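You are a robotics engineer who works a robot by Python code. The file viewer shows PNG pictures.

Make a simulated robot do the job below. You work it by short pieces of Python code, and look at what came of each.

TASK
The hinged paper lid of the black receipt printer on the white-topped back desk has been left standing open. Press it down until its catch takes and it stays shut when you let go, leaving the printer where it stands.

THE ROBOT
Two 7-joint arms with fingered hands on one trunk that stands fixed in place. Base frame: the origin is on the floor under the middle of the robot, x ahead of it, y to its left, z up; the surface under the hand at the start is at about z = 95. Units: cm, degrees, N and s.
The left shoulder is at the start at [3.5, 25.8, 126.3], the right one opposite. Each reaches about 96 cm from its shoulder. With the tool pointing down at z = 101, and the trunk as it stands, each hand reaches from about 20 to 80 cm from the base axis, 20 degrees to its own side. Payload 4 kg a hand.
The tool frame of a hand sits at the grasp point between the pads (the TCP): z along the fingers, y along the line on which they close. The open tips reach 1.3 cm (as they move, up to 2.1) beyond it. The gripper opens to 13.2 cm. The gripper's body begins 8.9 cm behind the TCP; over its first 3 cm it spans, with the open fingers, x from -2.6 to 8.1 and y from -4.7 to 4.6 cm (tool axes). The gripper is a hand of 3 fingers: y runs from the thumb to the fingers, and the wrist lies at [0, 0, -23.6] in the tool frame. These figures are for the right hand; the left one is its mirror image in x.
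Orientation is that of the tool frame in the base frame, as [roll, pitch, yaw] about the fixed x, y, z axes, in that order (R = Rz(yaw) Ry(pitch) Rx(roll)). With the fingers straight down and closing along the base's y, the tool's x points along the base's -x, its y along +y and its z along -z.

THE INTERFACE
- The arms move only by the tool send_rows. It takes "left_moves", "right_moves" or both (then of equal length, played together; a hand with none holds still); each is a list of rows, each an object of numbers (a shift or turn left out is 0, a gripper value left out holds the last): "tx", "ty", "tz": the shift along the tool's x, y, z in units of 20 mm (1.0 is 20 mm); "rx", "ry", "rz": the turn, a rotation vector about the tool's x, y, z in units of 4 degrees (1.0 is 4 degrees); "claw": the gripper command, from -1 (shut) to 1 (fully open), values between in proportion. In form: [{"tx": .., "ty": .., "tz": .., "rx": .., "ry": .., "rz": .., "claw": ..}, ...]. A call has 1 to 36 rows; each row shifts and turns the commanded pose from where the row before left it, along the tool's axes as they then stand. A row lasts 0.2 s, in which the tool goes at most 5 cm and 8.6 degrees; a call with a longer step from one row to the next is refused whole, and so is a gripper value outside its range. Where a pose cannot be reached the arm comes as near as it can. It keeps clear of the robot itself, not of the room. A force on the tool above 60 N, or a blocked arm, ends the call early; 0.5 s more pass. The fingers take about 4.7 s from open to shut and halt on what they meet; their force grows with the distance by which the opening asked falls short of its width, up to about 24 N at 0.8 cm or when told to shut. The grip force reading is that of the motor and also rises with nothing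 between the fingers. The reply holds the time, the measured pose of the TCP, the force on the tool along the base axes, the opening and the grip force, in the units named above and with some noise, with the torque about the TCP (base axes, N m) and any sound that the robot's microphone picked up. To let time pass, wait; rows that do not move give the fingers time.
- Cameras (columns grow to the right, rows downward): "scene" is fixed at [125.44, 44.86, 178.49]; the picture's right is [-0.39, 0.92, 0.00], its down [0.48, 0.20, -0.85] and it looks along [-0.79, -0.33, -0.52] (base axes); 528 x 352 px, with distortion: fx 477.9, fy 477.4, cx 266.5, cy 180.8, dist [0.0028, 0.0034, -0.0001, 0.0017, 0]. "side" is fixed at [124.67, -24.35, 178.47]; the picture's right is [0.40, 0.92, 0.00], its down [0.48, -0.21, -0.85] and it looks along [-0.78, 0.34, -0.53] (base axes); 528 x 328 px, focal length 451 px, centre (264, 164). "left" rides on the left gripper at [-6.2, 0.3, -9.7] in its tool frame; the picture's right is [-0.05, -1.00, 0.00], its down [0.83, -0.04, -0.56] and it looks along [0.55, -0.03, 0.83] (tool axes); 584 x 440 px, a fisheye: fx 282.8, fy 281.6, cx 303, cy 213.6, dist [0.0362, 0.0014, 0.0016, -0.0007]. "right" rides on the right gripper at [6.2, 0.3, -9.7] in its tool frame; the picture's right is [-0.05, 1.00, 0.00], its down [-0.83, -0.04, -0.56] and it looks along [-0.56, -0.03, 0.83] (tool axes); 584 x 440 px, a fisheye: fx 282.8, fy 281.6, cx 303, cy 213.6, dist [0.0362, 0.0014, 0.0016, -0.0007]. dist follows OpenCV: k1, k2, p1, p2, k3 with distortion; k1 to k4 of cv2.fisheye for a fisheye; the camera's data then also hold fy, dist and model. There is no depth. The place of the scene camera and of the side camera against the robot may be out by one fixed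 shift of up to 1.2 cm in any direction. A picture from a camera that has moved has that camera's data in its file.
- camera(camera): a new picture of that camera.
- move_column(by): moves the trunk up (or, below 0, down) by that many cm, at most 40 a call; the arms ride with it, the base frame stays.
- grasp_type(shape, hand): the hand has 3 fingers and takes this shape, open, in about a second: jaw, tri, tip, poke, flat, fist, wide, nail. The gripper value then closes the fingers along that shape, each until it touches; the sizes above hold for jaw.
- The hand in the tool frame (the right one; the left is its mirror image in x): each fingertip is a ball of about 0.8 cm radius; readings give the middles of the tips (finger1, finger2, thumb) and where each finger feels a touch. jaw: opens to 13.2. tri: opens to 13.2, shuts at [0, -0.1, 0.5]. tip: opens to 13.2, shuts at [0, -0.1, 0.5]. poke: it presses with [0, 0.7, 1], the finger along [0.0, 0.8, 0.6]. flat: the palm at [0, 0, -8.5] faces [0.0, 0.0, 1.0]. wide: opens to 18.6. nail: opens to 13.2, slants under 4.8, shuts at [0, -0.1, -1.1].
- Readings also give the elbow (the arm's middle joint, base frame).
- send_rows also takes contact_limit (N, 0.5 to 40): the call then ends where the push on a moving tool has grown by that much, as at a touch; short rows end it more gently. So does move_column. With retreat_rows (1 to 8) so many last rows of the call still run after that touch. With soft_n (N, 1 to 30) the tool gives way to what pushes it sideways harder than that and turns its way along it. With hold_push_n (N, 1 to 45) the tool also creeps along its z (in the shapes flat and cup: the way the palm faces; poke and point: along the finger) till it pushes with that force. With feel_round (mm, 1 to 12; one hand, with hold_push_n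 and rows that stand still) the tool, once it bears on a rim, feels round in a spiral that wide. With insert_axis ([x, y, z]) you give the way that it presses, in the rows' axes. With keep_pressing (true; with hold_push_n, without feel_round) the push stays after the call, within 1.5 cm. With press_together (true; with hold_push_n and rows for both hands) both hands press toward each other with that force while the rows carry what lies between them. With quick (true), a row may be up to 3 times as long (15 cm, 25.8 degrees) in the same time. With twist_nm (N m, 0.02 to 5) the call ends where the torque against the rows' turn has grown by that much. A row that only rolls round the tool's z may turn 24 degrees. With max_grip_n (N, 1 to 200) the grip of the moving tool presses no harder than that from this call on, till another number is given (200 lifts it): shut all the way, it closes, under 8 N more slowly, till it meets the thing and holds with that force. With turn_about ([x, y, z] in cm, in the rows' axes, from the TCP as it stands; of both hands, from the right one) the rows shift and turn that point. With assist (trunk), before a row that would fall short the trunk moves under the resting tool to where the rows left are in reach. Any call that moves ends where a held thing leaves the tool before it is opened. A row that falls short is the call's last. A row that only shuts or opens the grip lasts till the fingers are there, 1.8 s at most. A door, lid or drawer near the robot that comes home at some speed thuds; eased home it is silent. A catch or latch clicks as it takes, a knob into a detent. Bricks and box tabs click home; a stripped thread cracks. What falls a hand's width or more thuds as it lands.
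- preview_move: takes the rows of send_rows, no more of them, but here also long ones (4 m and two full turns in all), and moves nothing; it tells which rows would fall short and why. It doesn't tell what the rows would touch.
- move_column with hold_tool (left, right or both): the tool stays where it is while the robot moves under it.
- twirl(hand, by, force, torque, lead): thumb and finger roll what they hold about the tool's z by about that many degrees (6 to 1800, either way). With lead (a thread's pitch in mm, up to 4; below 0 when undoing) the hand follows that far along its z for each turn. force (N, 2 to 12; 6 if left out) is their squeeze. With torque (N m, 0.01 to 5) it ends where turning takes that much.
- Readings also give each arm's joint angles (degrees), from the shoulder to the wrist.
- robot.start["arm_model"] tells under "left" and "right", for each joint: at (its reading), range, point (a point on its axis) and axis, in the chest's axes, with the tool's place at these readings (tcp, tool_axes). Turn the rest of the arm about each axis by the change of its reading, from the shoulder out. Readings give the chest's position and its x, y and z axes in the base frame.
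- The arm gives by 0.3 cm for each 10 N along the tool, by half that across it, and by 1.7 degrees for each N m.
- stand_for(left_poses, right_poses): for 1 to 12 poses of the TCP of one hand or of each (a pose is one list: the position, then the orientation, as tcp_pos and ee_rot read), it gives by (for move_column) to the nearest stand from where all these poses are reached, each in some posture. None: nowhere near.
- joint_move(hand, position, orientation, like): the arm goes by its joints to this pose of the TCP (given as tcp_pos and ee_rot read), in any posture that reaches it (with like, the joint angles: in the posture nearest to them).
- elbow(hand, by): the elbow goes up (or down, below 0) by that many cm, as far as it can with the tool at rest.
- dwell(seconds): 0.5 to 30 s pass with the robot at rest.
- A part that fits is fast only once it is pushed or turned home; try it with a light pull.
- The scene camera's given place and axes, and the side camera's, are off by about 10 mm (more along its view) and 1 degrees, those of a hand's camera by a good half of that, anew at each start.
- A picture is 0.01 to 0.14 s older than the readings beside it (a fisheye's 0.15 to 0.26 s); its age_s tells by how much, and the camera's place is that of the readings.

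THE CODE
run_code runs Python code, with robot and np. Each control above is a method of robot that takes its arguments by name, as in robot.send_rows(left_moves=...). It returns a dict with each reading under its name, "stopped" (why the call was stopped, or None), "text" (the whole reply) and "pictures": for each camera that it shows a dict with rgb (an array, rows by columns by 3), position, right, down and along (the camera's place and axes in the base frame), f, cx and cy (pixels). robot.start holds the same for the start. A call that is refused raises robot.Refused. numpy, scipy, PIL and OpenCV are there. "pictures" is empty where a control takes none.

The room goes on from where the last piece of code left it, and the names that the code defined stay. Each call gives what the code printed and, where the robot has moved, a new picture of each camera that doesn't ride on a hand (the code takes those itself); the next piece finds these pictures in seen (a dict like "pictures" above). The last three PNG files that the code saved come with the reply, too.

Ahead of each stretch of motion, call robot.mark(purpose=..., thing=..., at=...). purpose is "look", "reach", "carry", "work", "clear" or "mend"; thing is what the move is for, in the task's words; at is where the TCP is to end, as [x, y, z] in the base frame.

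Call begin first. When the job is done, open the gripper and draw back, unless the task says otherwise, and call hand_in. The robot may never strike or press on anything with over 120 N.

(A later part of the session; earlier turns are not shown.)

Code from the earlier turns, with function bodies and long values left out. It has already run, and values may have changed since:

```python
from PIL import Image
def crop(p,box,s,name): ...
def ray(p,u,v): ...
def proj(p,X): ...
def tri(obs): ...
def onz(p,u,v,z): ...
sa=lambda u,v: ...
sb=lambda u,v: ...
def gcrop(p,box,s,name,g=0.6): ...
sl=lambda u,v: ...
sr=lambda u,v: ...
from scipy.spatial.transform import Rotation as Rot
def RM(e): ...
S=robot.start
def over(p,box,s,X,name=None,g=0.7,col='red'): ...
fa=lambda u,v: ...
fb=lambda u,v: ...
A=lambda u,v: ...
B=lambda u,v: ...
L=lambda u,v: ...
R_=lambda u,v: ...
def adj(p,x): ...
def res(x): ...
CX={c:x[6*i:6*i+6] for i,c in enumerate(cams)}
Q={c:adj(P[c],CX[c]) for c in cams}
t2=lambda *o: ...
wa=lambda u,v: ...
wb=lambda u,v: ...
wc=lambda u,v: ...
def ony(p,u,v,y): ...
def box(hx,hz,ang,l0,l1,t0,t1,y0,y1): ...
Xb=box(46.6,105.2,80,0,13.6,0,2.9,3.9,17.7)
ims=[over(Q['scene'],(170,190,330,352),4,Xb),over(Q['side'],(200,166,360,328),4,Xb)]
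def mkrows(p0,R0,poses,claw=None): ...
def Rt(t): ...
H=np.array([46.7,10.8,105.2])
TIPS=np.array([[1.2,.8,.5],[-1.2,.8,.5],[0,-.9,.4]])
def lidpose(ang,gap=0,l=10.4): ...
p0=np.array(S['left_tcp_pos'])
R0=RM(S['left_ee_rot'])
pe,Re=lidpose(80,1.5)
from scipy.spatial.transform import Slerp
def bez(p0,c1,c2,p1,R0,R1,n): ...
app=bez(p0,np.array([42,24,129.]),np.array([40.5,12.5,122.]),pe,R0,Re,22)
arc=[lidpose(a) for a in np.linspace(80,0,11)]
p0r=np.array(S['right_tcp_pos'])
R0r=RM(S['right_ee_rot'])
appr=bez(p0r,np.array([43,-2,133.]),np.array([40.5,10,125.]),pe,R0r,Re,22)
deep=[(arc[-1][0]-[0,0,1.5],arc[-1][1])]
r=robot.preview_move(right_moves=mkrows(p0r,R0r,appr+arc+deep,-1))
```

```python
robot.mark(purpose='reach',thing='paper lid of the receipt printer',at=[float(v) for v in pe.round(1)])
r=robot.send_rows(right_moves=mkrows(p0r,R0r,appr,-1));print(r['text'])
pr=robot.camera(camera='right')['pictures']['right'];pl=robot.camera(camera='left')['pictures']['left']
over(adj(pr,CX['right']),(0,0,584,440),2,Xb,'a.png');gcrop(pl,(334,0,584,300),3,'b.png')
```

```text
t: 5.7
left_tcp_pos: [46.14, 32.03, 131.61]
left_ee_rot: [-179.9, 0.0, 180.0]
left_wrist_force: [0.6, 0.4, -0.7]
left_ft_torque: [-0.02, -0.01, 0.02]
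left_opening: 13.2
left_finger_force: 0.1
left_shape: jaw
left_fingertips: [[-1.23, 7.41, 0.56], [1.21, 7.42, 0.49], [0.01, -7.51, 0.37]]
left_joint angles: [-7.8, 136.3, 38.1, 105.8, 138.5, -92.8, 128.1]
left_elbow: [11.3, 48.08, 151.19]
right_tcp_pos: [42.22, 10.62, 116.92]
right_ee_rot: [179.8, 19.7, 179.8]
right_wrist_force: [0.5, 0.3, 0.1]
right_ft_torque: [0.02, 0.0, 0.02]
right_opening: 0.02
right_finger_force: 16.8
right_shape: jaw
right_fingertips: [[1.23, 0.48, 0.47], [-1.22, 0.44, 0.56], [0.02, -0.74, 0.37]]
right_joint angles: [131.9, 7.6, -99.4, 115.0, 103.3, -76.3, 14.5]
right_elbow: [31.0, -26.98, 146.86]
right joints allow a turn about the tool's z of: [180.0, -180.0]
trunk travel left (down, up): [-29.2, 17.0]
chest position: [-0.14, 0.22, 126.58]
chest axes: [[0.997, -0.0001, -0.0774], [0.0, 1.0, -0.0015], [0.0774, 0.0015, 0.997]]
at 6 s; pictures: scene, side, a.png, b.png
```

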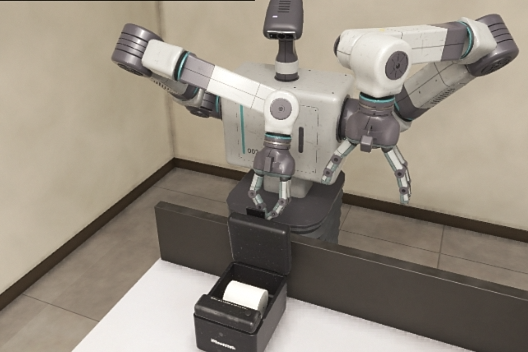

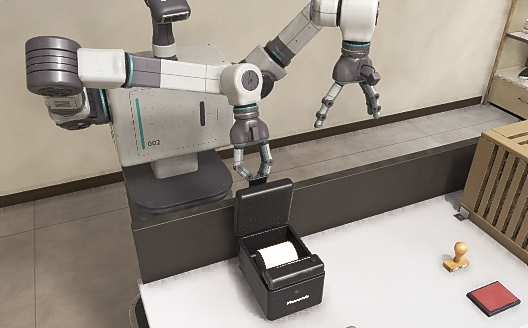

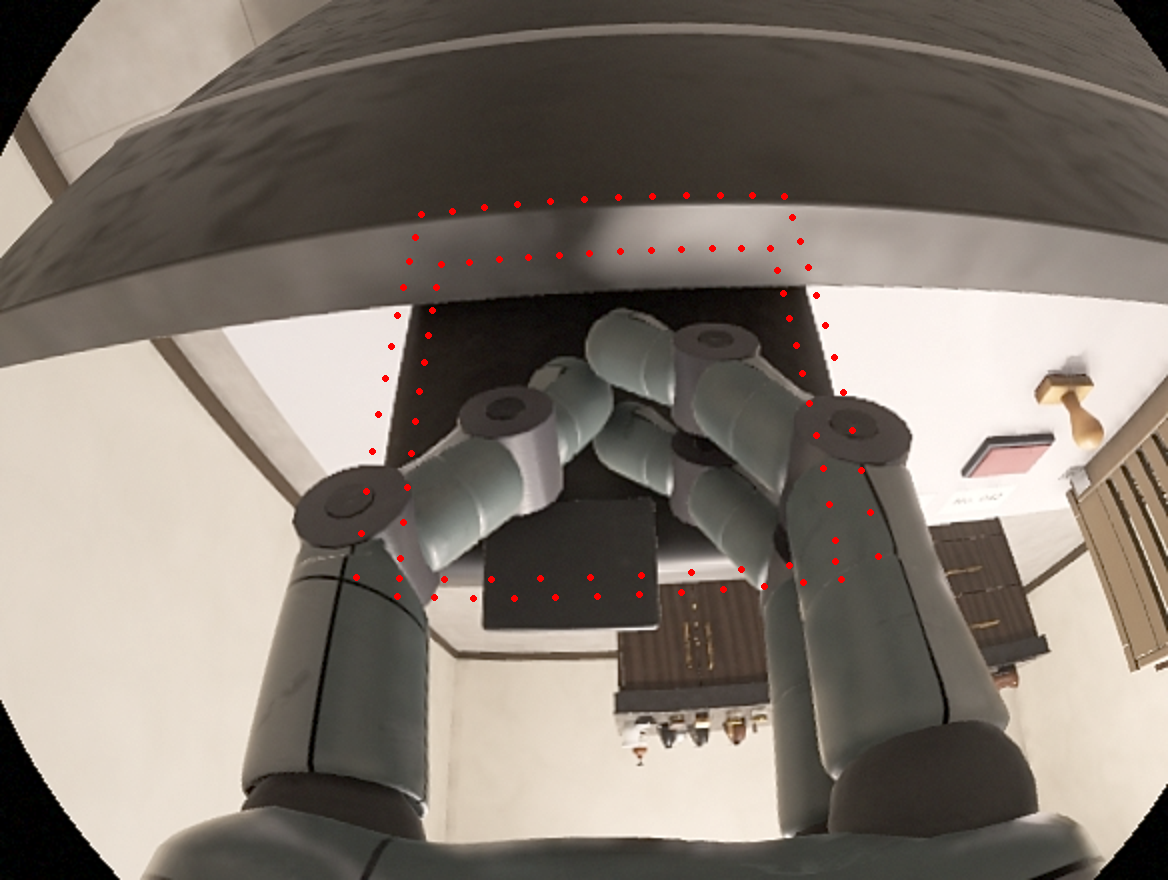

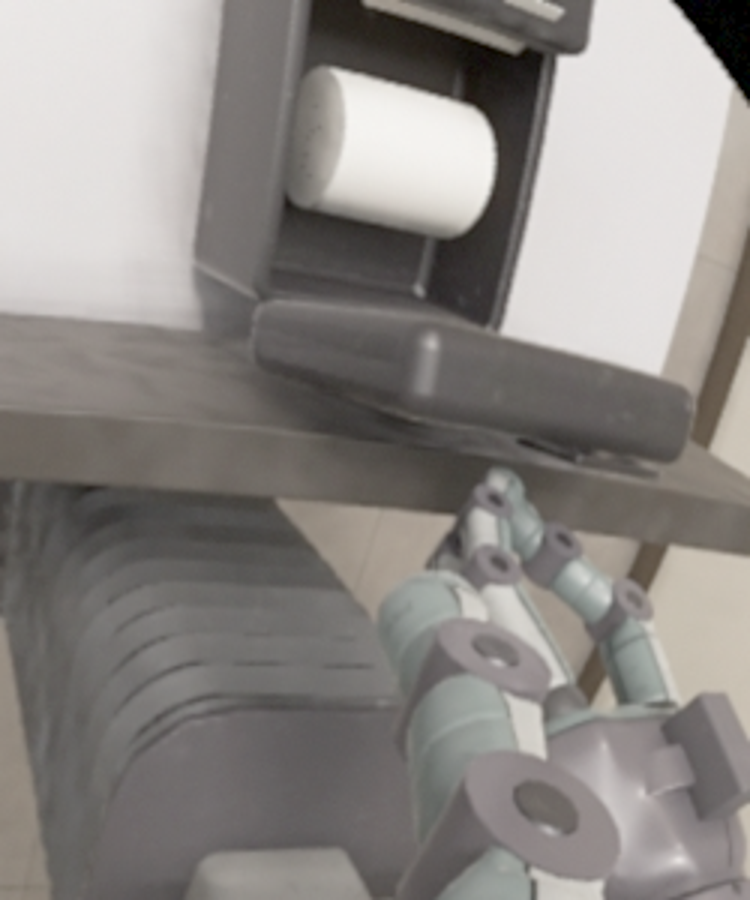

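```python
def cur(r):return np.array(r['right_tcp_pos']),RM(r['right_ee_rot'])
def show(r):
    print('\n'.join(l for l in r['text'].split('\n') if not l.startswith(('left','chest','trunk'))))
poses=[lidpose(80,.7)]+[lidpose(a) for a in np.linspace(80,0,21)]
robot.mark(purpose='work',thing='paper lid of the receipt printer',at=[float(v) for v in poses[-1][0].round(1)])
r=robot.send_rows(right_moves=mkrows(*cur(r),poses),contact_limit=7);show(r)
pr=robot.camera(camera='right')['pictures']['right'];pl=robot.camera(camera='left')['pictures']['left']
ps=robot.camera(camera='scene')['pictures']['scene'];pd=robot.camera(camera='side')['pictures']['side']
gcrop(pr,(0,0,584,440),2,'a.png');gcrop(pl,(384,0,584,180),4,'b.png')
Image.fromarray(np.hstack([np.array(gcrop(ps,(170,190,330,352),4,'c.png')),np.array(gcrop(pd,(200,166,360,328),4,'c.png'))])).save('c.png')
```

```text
t: 13.3
right_tcp_pos: [56.62, 10.86, 109.79]
right_ee_rot: [-179.7, 0.5, -180.0]
right_wrist_force: [-0.5, 1.7, 4.6]
right_ft_torque: [-0.01, 0.02, 0.0]
right_opening: 0.02
right_finger_force: 23.7
right_shape: jaw
right_fingertips: [[1.19, 0.15, 0.39], [-1.14, 0.09, 0.38], [-0.01, -0.52, 0.23]]
right_joint angles: [113.4, -1.8, -102.5, 73.8, 111.4, -83.5, -17.7]
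right_elbow: [35.91, -21.38, 136.79]
right joints allow a turn about the tool's z of: [200.0, -150.0]
heard: click
at 13 s; pictures: scene, side, a.png, b.png, c.png
```

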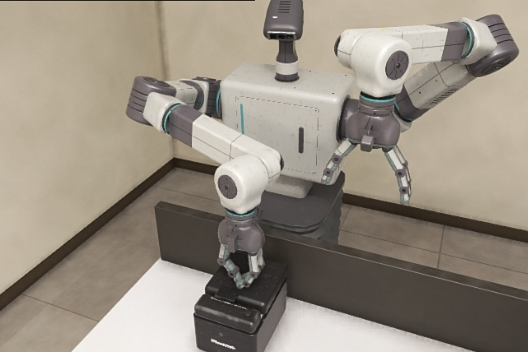

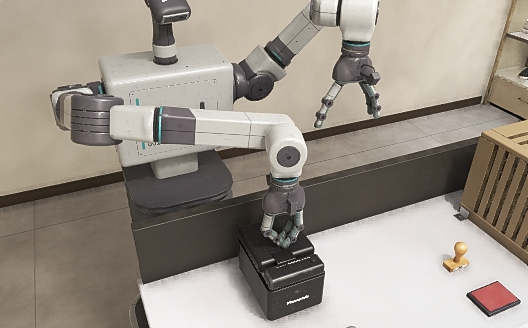

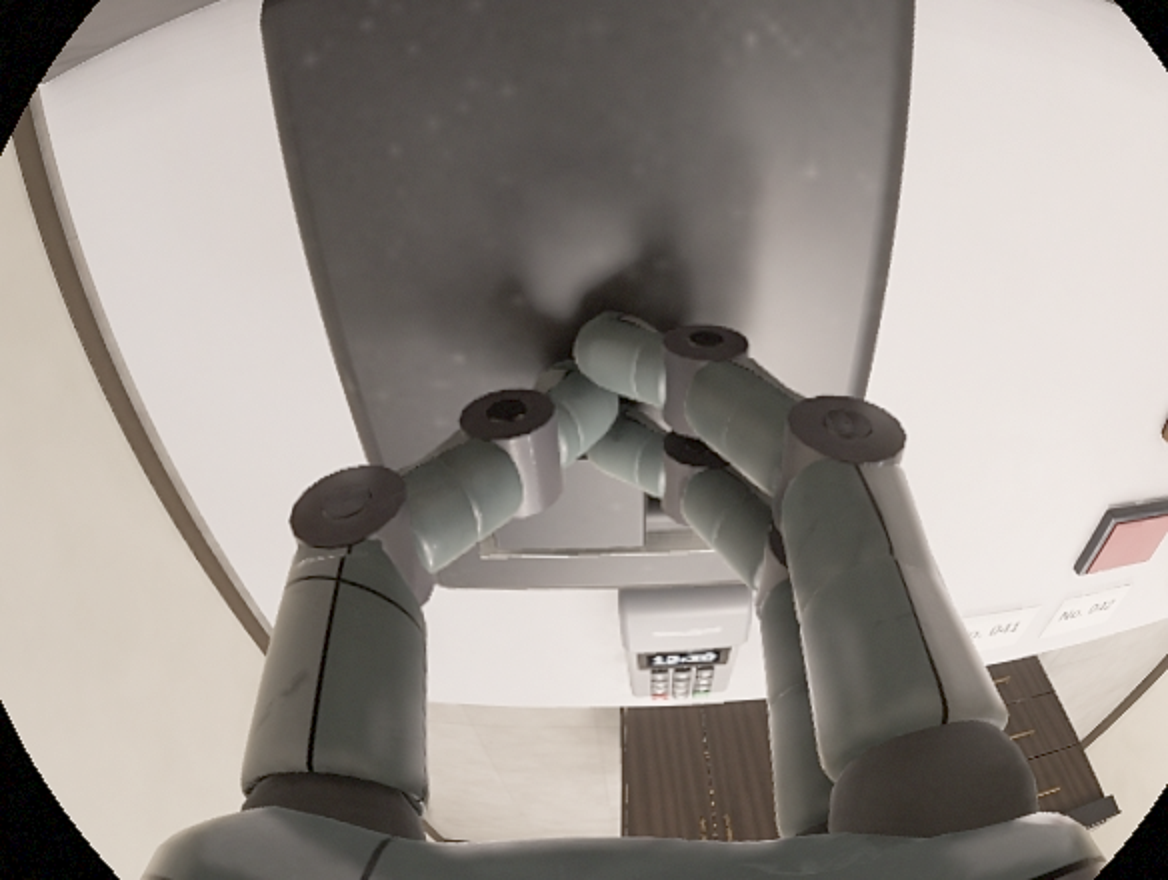

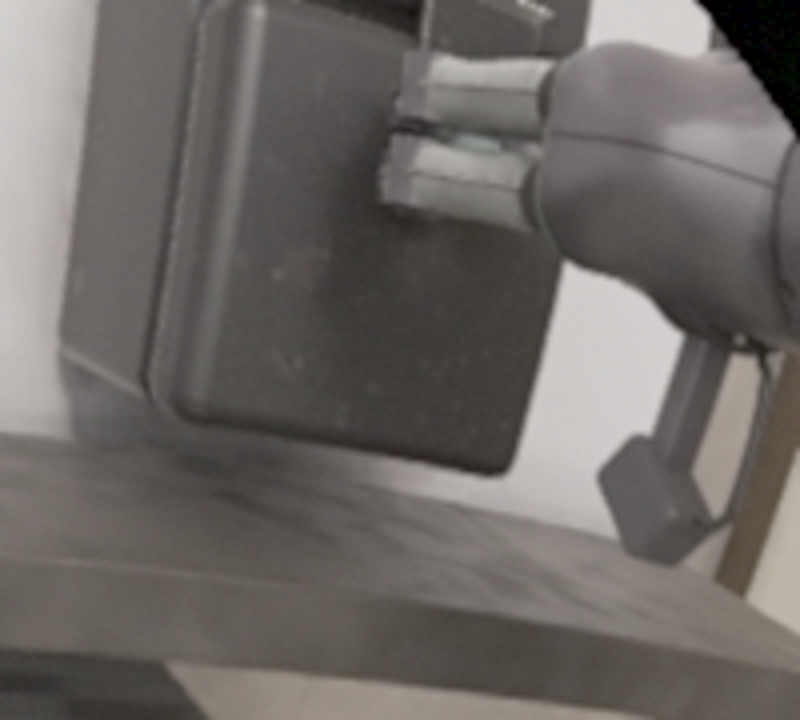

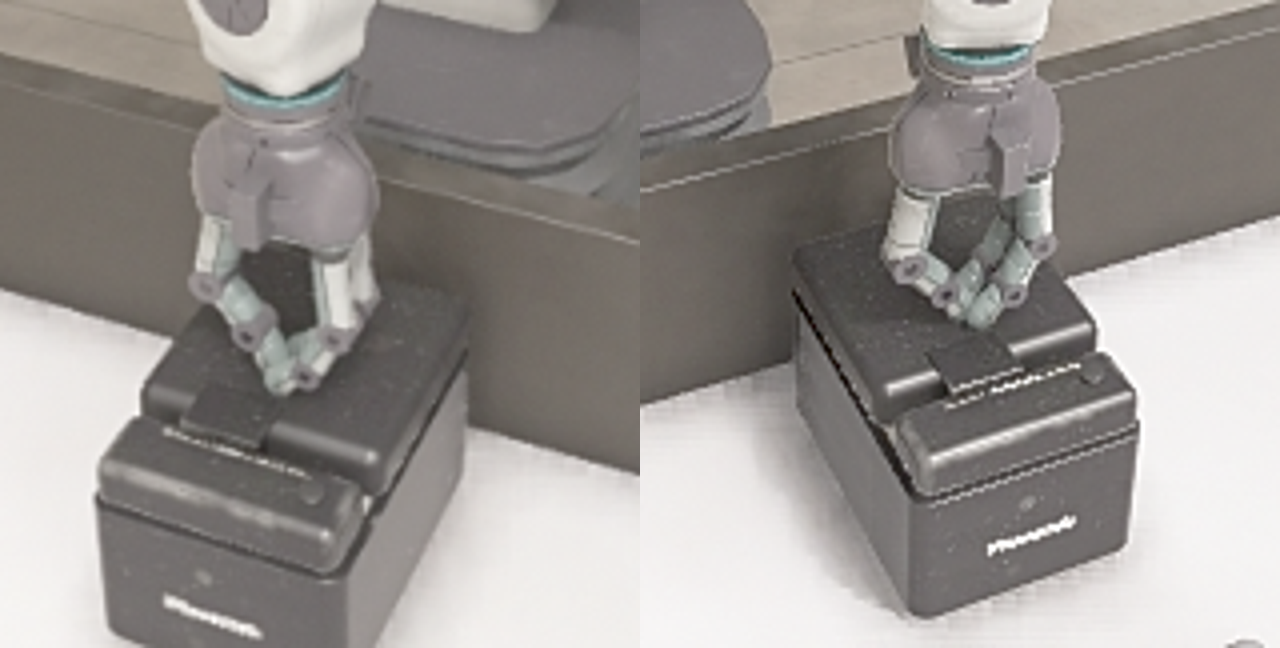

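```python
print(r['stopped'])
ca=lambda u,v:('scene',170+u/4-.5,190+v/4-.5);cb=lambda u,v:('side',200+(u-640)/4-.5,166+v/4-.5)
print(t2(ca(180,428),cb(947,388)),t2(ca(262,447),cb(1024,370)))
print('lid front highlight',t2(ca(371,457),cb(1086,328)),'front cover highlight',t2(ca(324,535),cb(1128,394)))
for nm,ang in(('a.png',0),):
    Xc=box(46.7,105.4,ang,0,13.5,0,2.9,3.9,17.7)
    Image.fromarray(np.hstack([np.array(over(adj(ps,CX['scene']),(185,245,295,345),7,Xc)),np.array(over(adj(pd,CX['side']),(228,212,338,312),7,Xc))])).save(nm)
def avg(c,n=6):
    ps_=[robot.camera(camera=c)['pictures'][c] for _ in range(n)];q=dict(ps_[0]);q['rgb']=np.mean([p['rgb'] for p in ps_],0);return q
ps=avg('scene');pd=avg('side');pl=avg('left')
Image.fromarray(np.hstack([np.array(gcrop(ps,(185,245,295,345),7,'b.png')),np.array(gcrop(pd,(228,212,338,312),7,'b.png'))])).save('b.png')
```

```text
None
(array([ 61.58,   7.35, 108.35]), [0.27, 0.27]) (array([ 61.6 ,  11.87, 108.37]), [0.05, 0.05])
lid front highlight (array([ 59.52,  16.92, 107.77]), [0.03, 0.03]) front cover highlight (array([ 64.73,  16.68, 107.41]), [0.02, 0.02])
at 13 s; pictures: a.png, b.png
```

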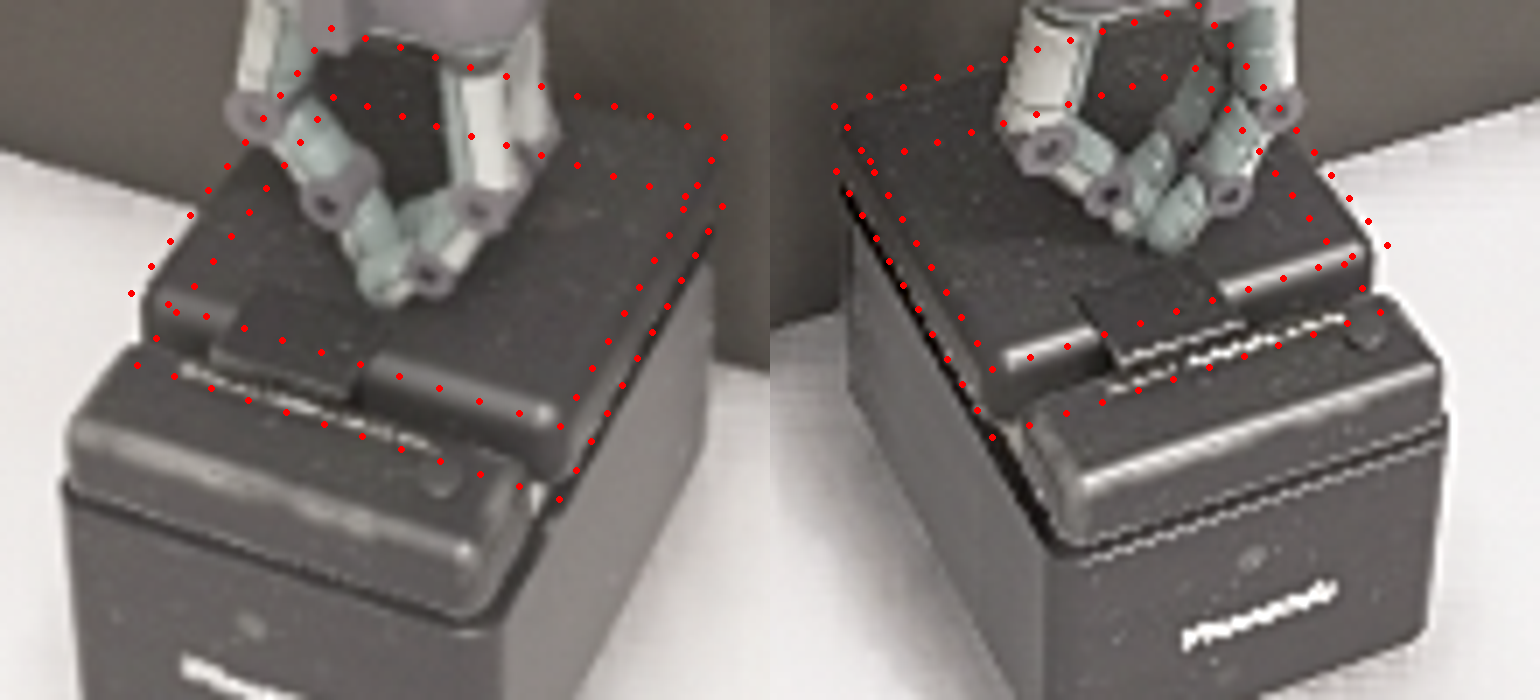

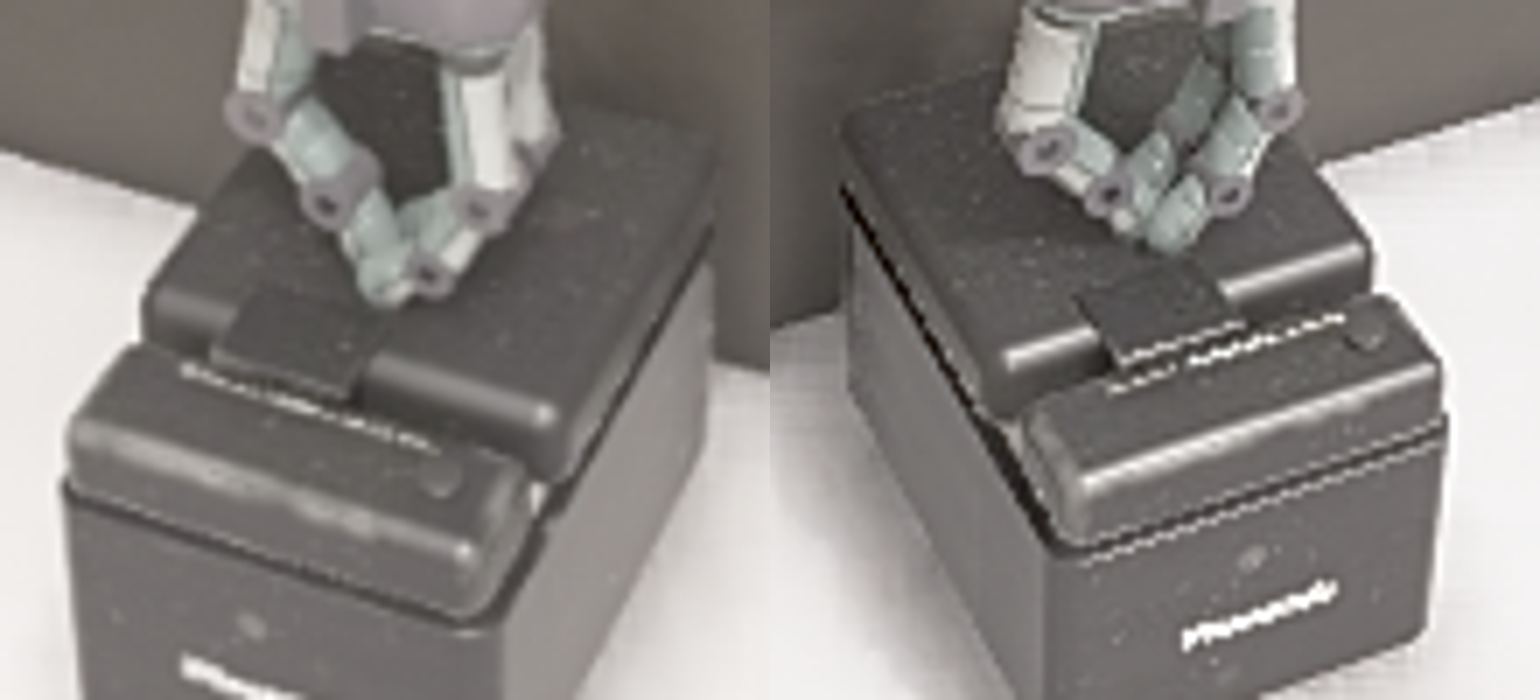

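```python
p,Rm=cur(r)
robot.mark(purpose='clear',thing='paper lid of the receipt printer',at=[float(v) for v in (p+[0,0,3]).round(1)])
r=robot.send_rows(right_moves=mkrows(p,Rm,[(p+[0,0,d],Rm) for d in(.5,1.2,2.1,3)]));show(r)
ps=avg('scene');pd=avg('side')
Image.fromarray(np.hstack([np.array(gcrop(ps,(185,245,295,345),7,'b.png')),np.array(gcrop(pd,(228,212,338,312),7,'b.png'))])).save('b.png')
p,Rm=cur(r);pend=np.array([52,2,128.])
ret=bez(p,p+[0,0,7],pend+[2,4,-4],pend,Rm,Rt(0),16)
print(robot.preview_move(right_moves=mkrows(p,Rm,ret,1))['text'])
```

```text
t: 14.6
right_tcp_pos: [56.52, 10.93, 112.45]
right_ee_rot: [-179.6, 0.4, -179.9]
right_wrist_force: [-0.1, 0.5, -1.0]
right_ft_torque: [0.0, 0.0, -0.01]
right_opening: 0.02
right_finger_force: 3.5
right_shape: jaw
right_fingertips: [[1.18, 0.28, 0.43], [-1.22, 0.24, 0.41], [-0.01, -0.52, 0.23]]
right_joint angles: [114.9, -1.8, -100.4, 72.8, 112.2, -86.3, -18.1]
right_elbow: [35.54, -21.51, 137.71]
right joints allow a turn about the tool's z of: [200.0, -150.0]
every row is in reach
right fingertips at the last pose, as now bent (base frame): [[50.8, 2.1, 127.6], [53.2, 2.1, 127.6], [52.0, 1.4, 127.8]]
at 15 s; pictures: scene, side, b.png
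```

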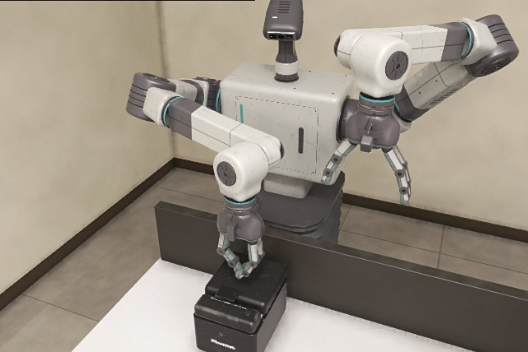

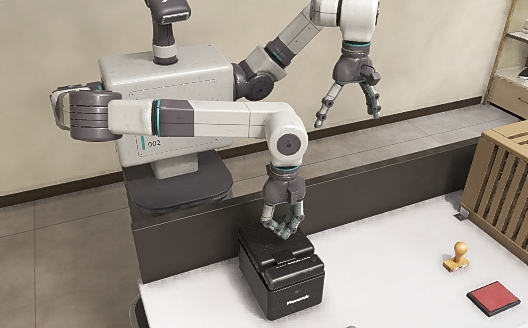

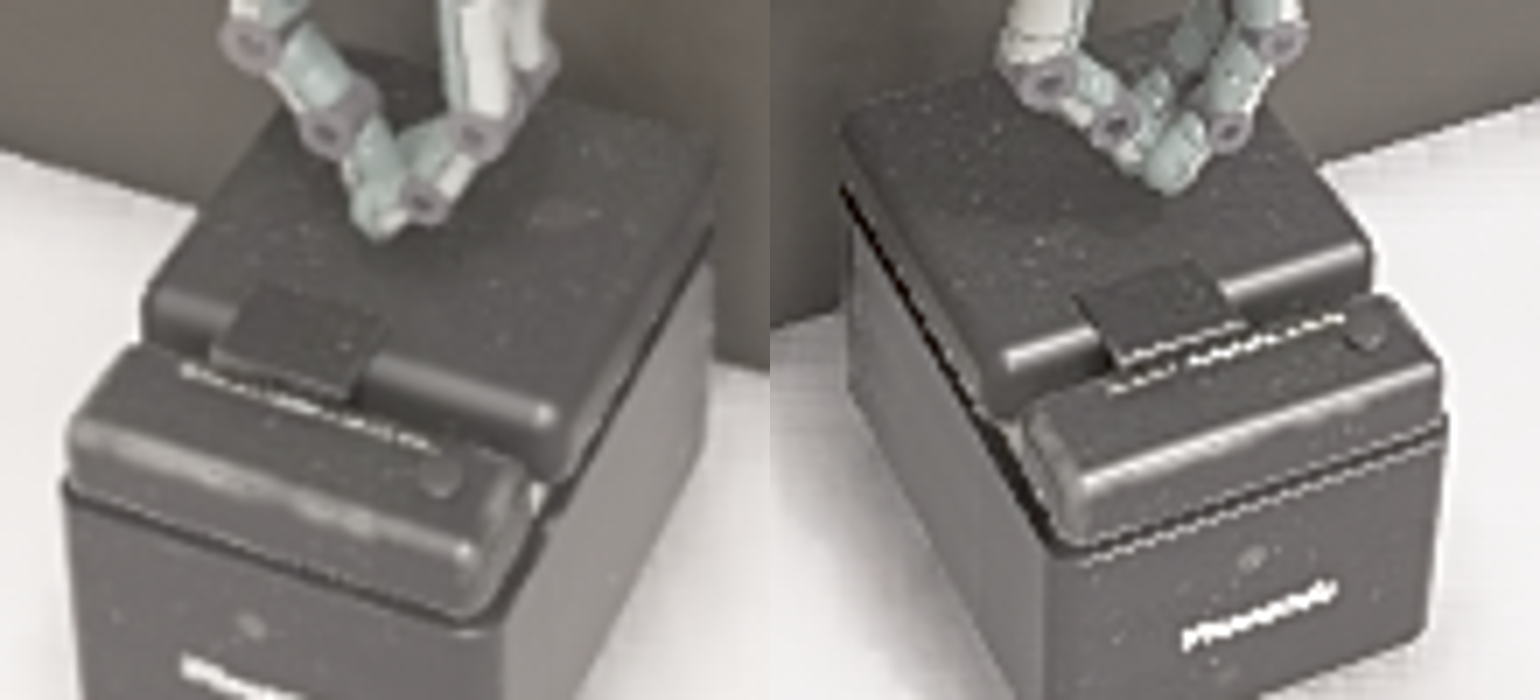

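```python
ret=bez(p,p+[0,0,7],pend+[2,4,-4],pend,Rm,Rt(0),20)
robot.mark(purpose='clear',thing='paper lid of the receipt printer',at=[float(v) for v in pend])
r=robot.send_rows(right_moves=mkrows(p,Rm,ret,1));show(r)
ps=avg('scene');pd=avg('side');pr=avg('right',2);pl=avg('left',2)
Image.fromarray(np.hstack([np.array(gcrop(ps,(185,245,295,345),7,'b.png')),np.array(gcrop(pd,(228,212,338,312),7,'b.png'))])).save('b.png')
gcrop(pr,(0,0,584,440),2,'a.png')
```

```text
t: 19.1
right_tcp_pos: [52.08, 1.96, 128.03]
right_ee_rot: [179.6, 0.0, -179.8]
right_wrist_force: [-0.9, -0.9, -1.0]
right_ft_torque: [0.01, -0.01, 0.0]
right_opening: 13.18
right_finger_force: 0.1
right_shape: jaw
right_fingertips: [[1.23, 7.48, 0.58], [-1.24, 7.45, 0.51], [0.03, -7.56, 0.41]]
right_joint angles: [127.7, 13.3, -92.4, 84.1, 121.8, -97.9, -17.6]
right_elbow: [31.71, -30.58, 144.73]
right joints allow a turn about the tool's z of: [210.0, -160.0]
at 19 s; pictures: scene, side, b.png, a.png
```

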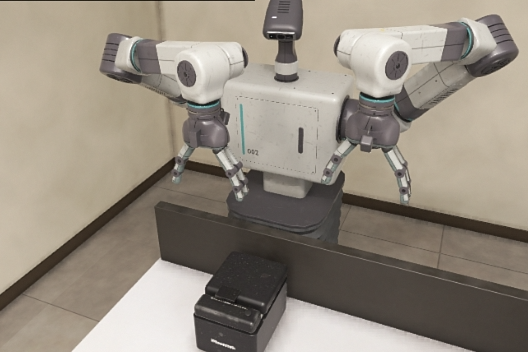

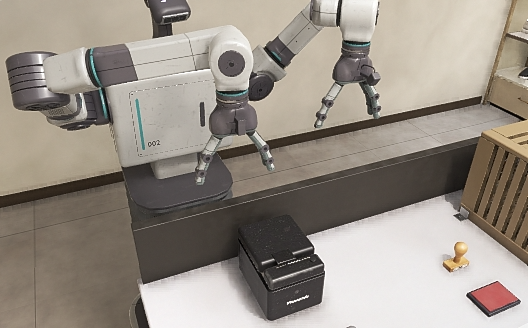

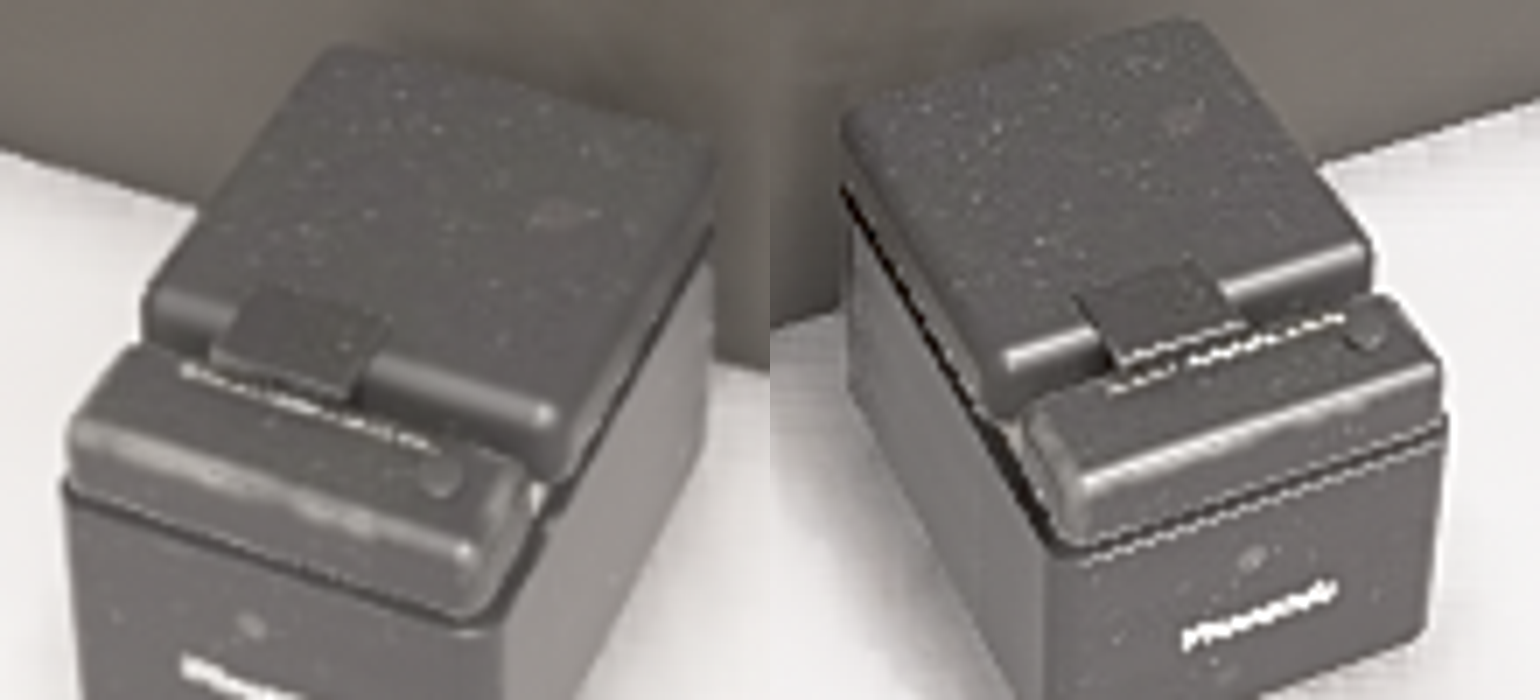

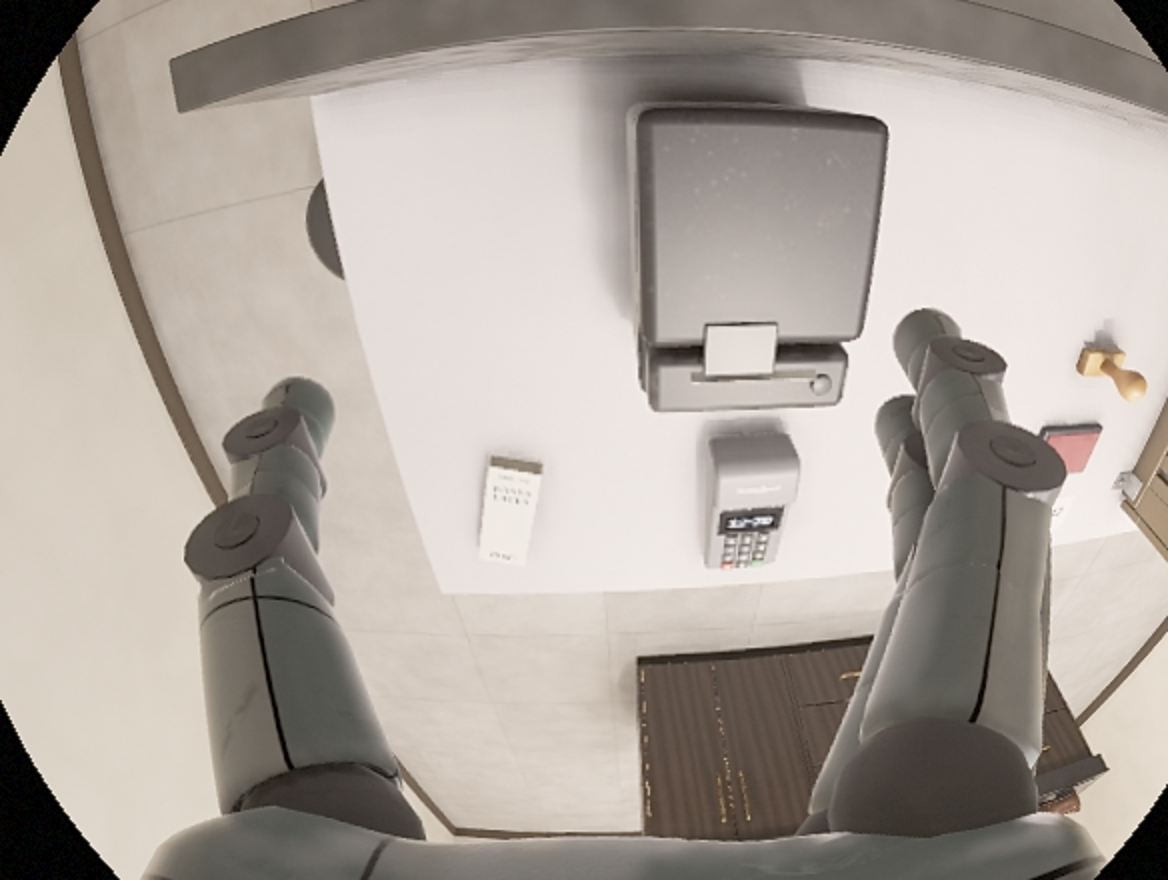

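Request:
hand_in()

```text
Handed in.
```

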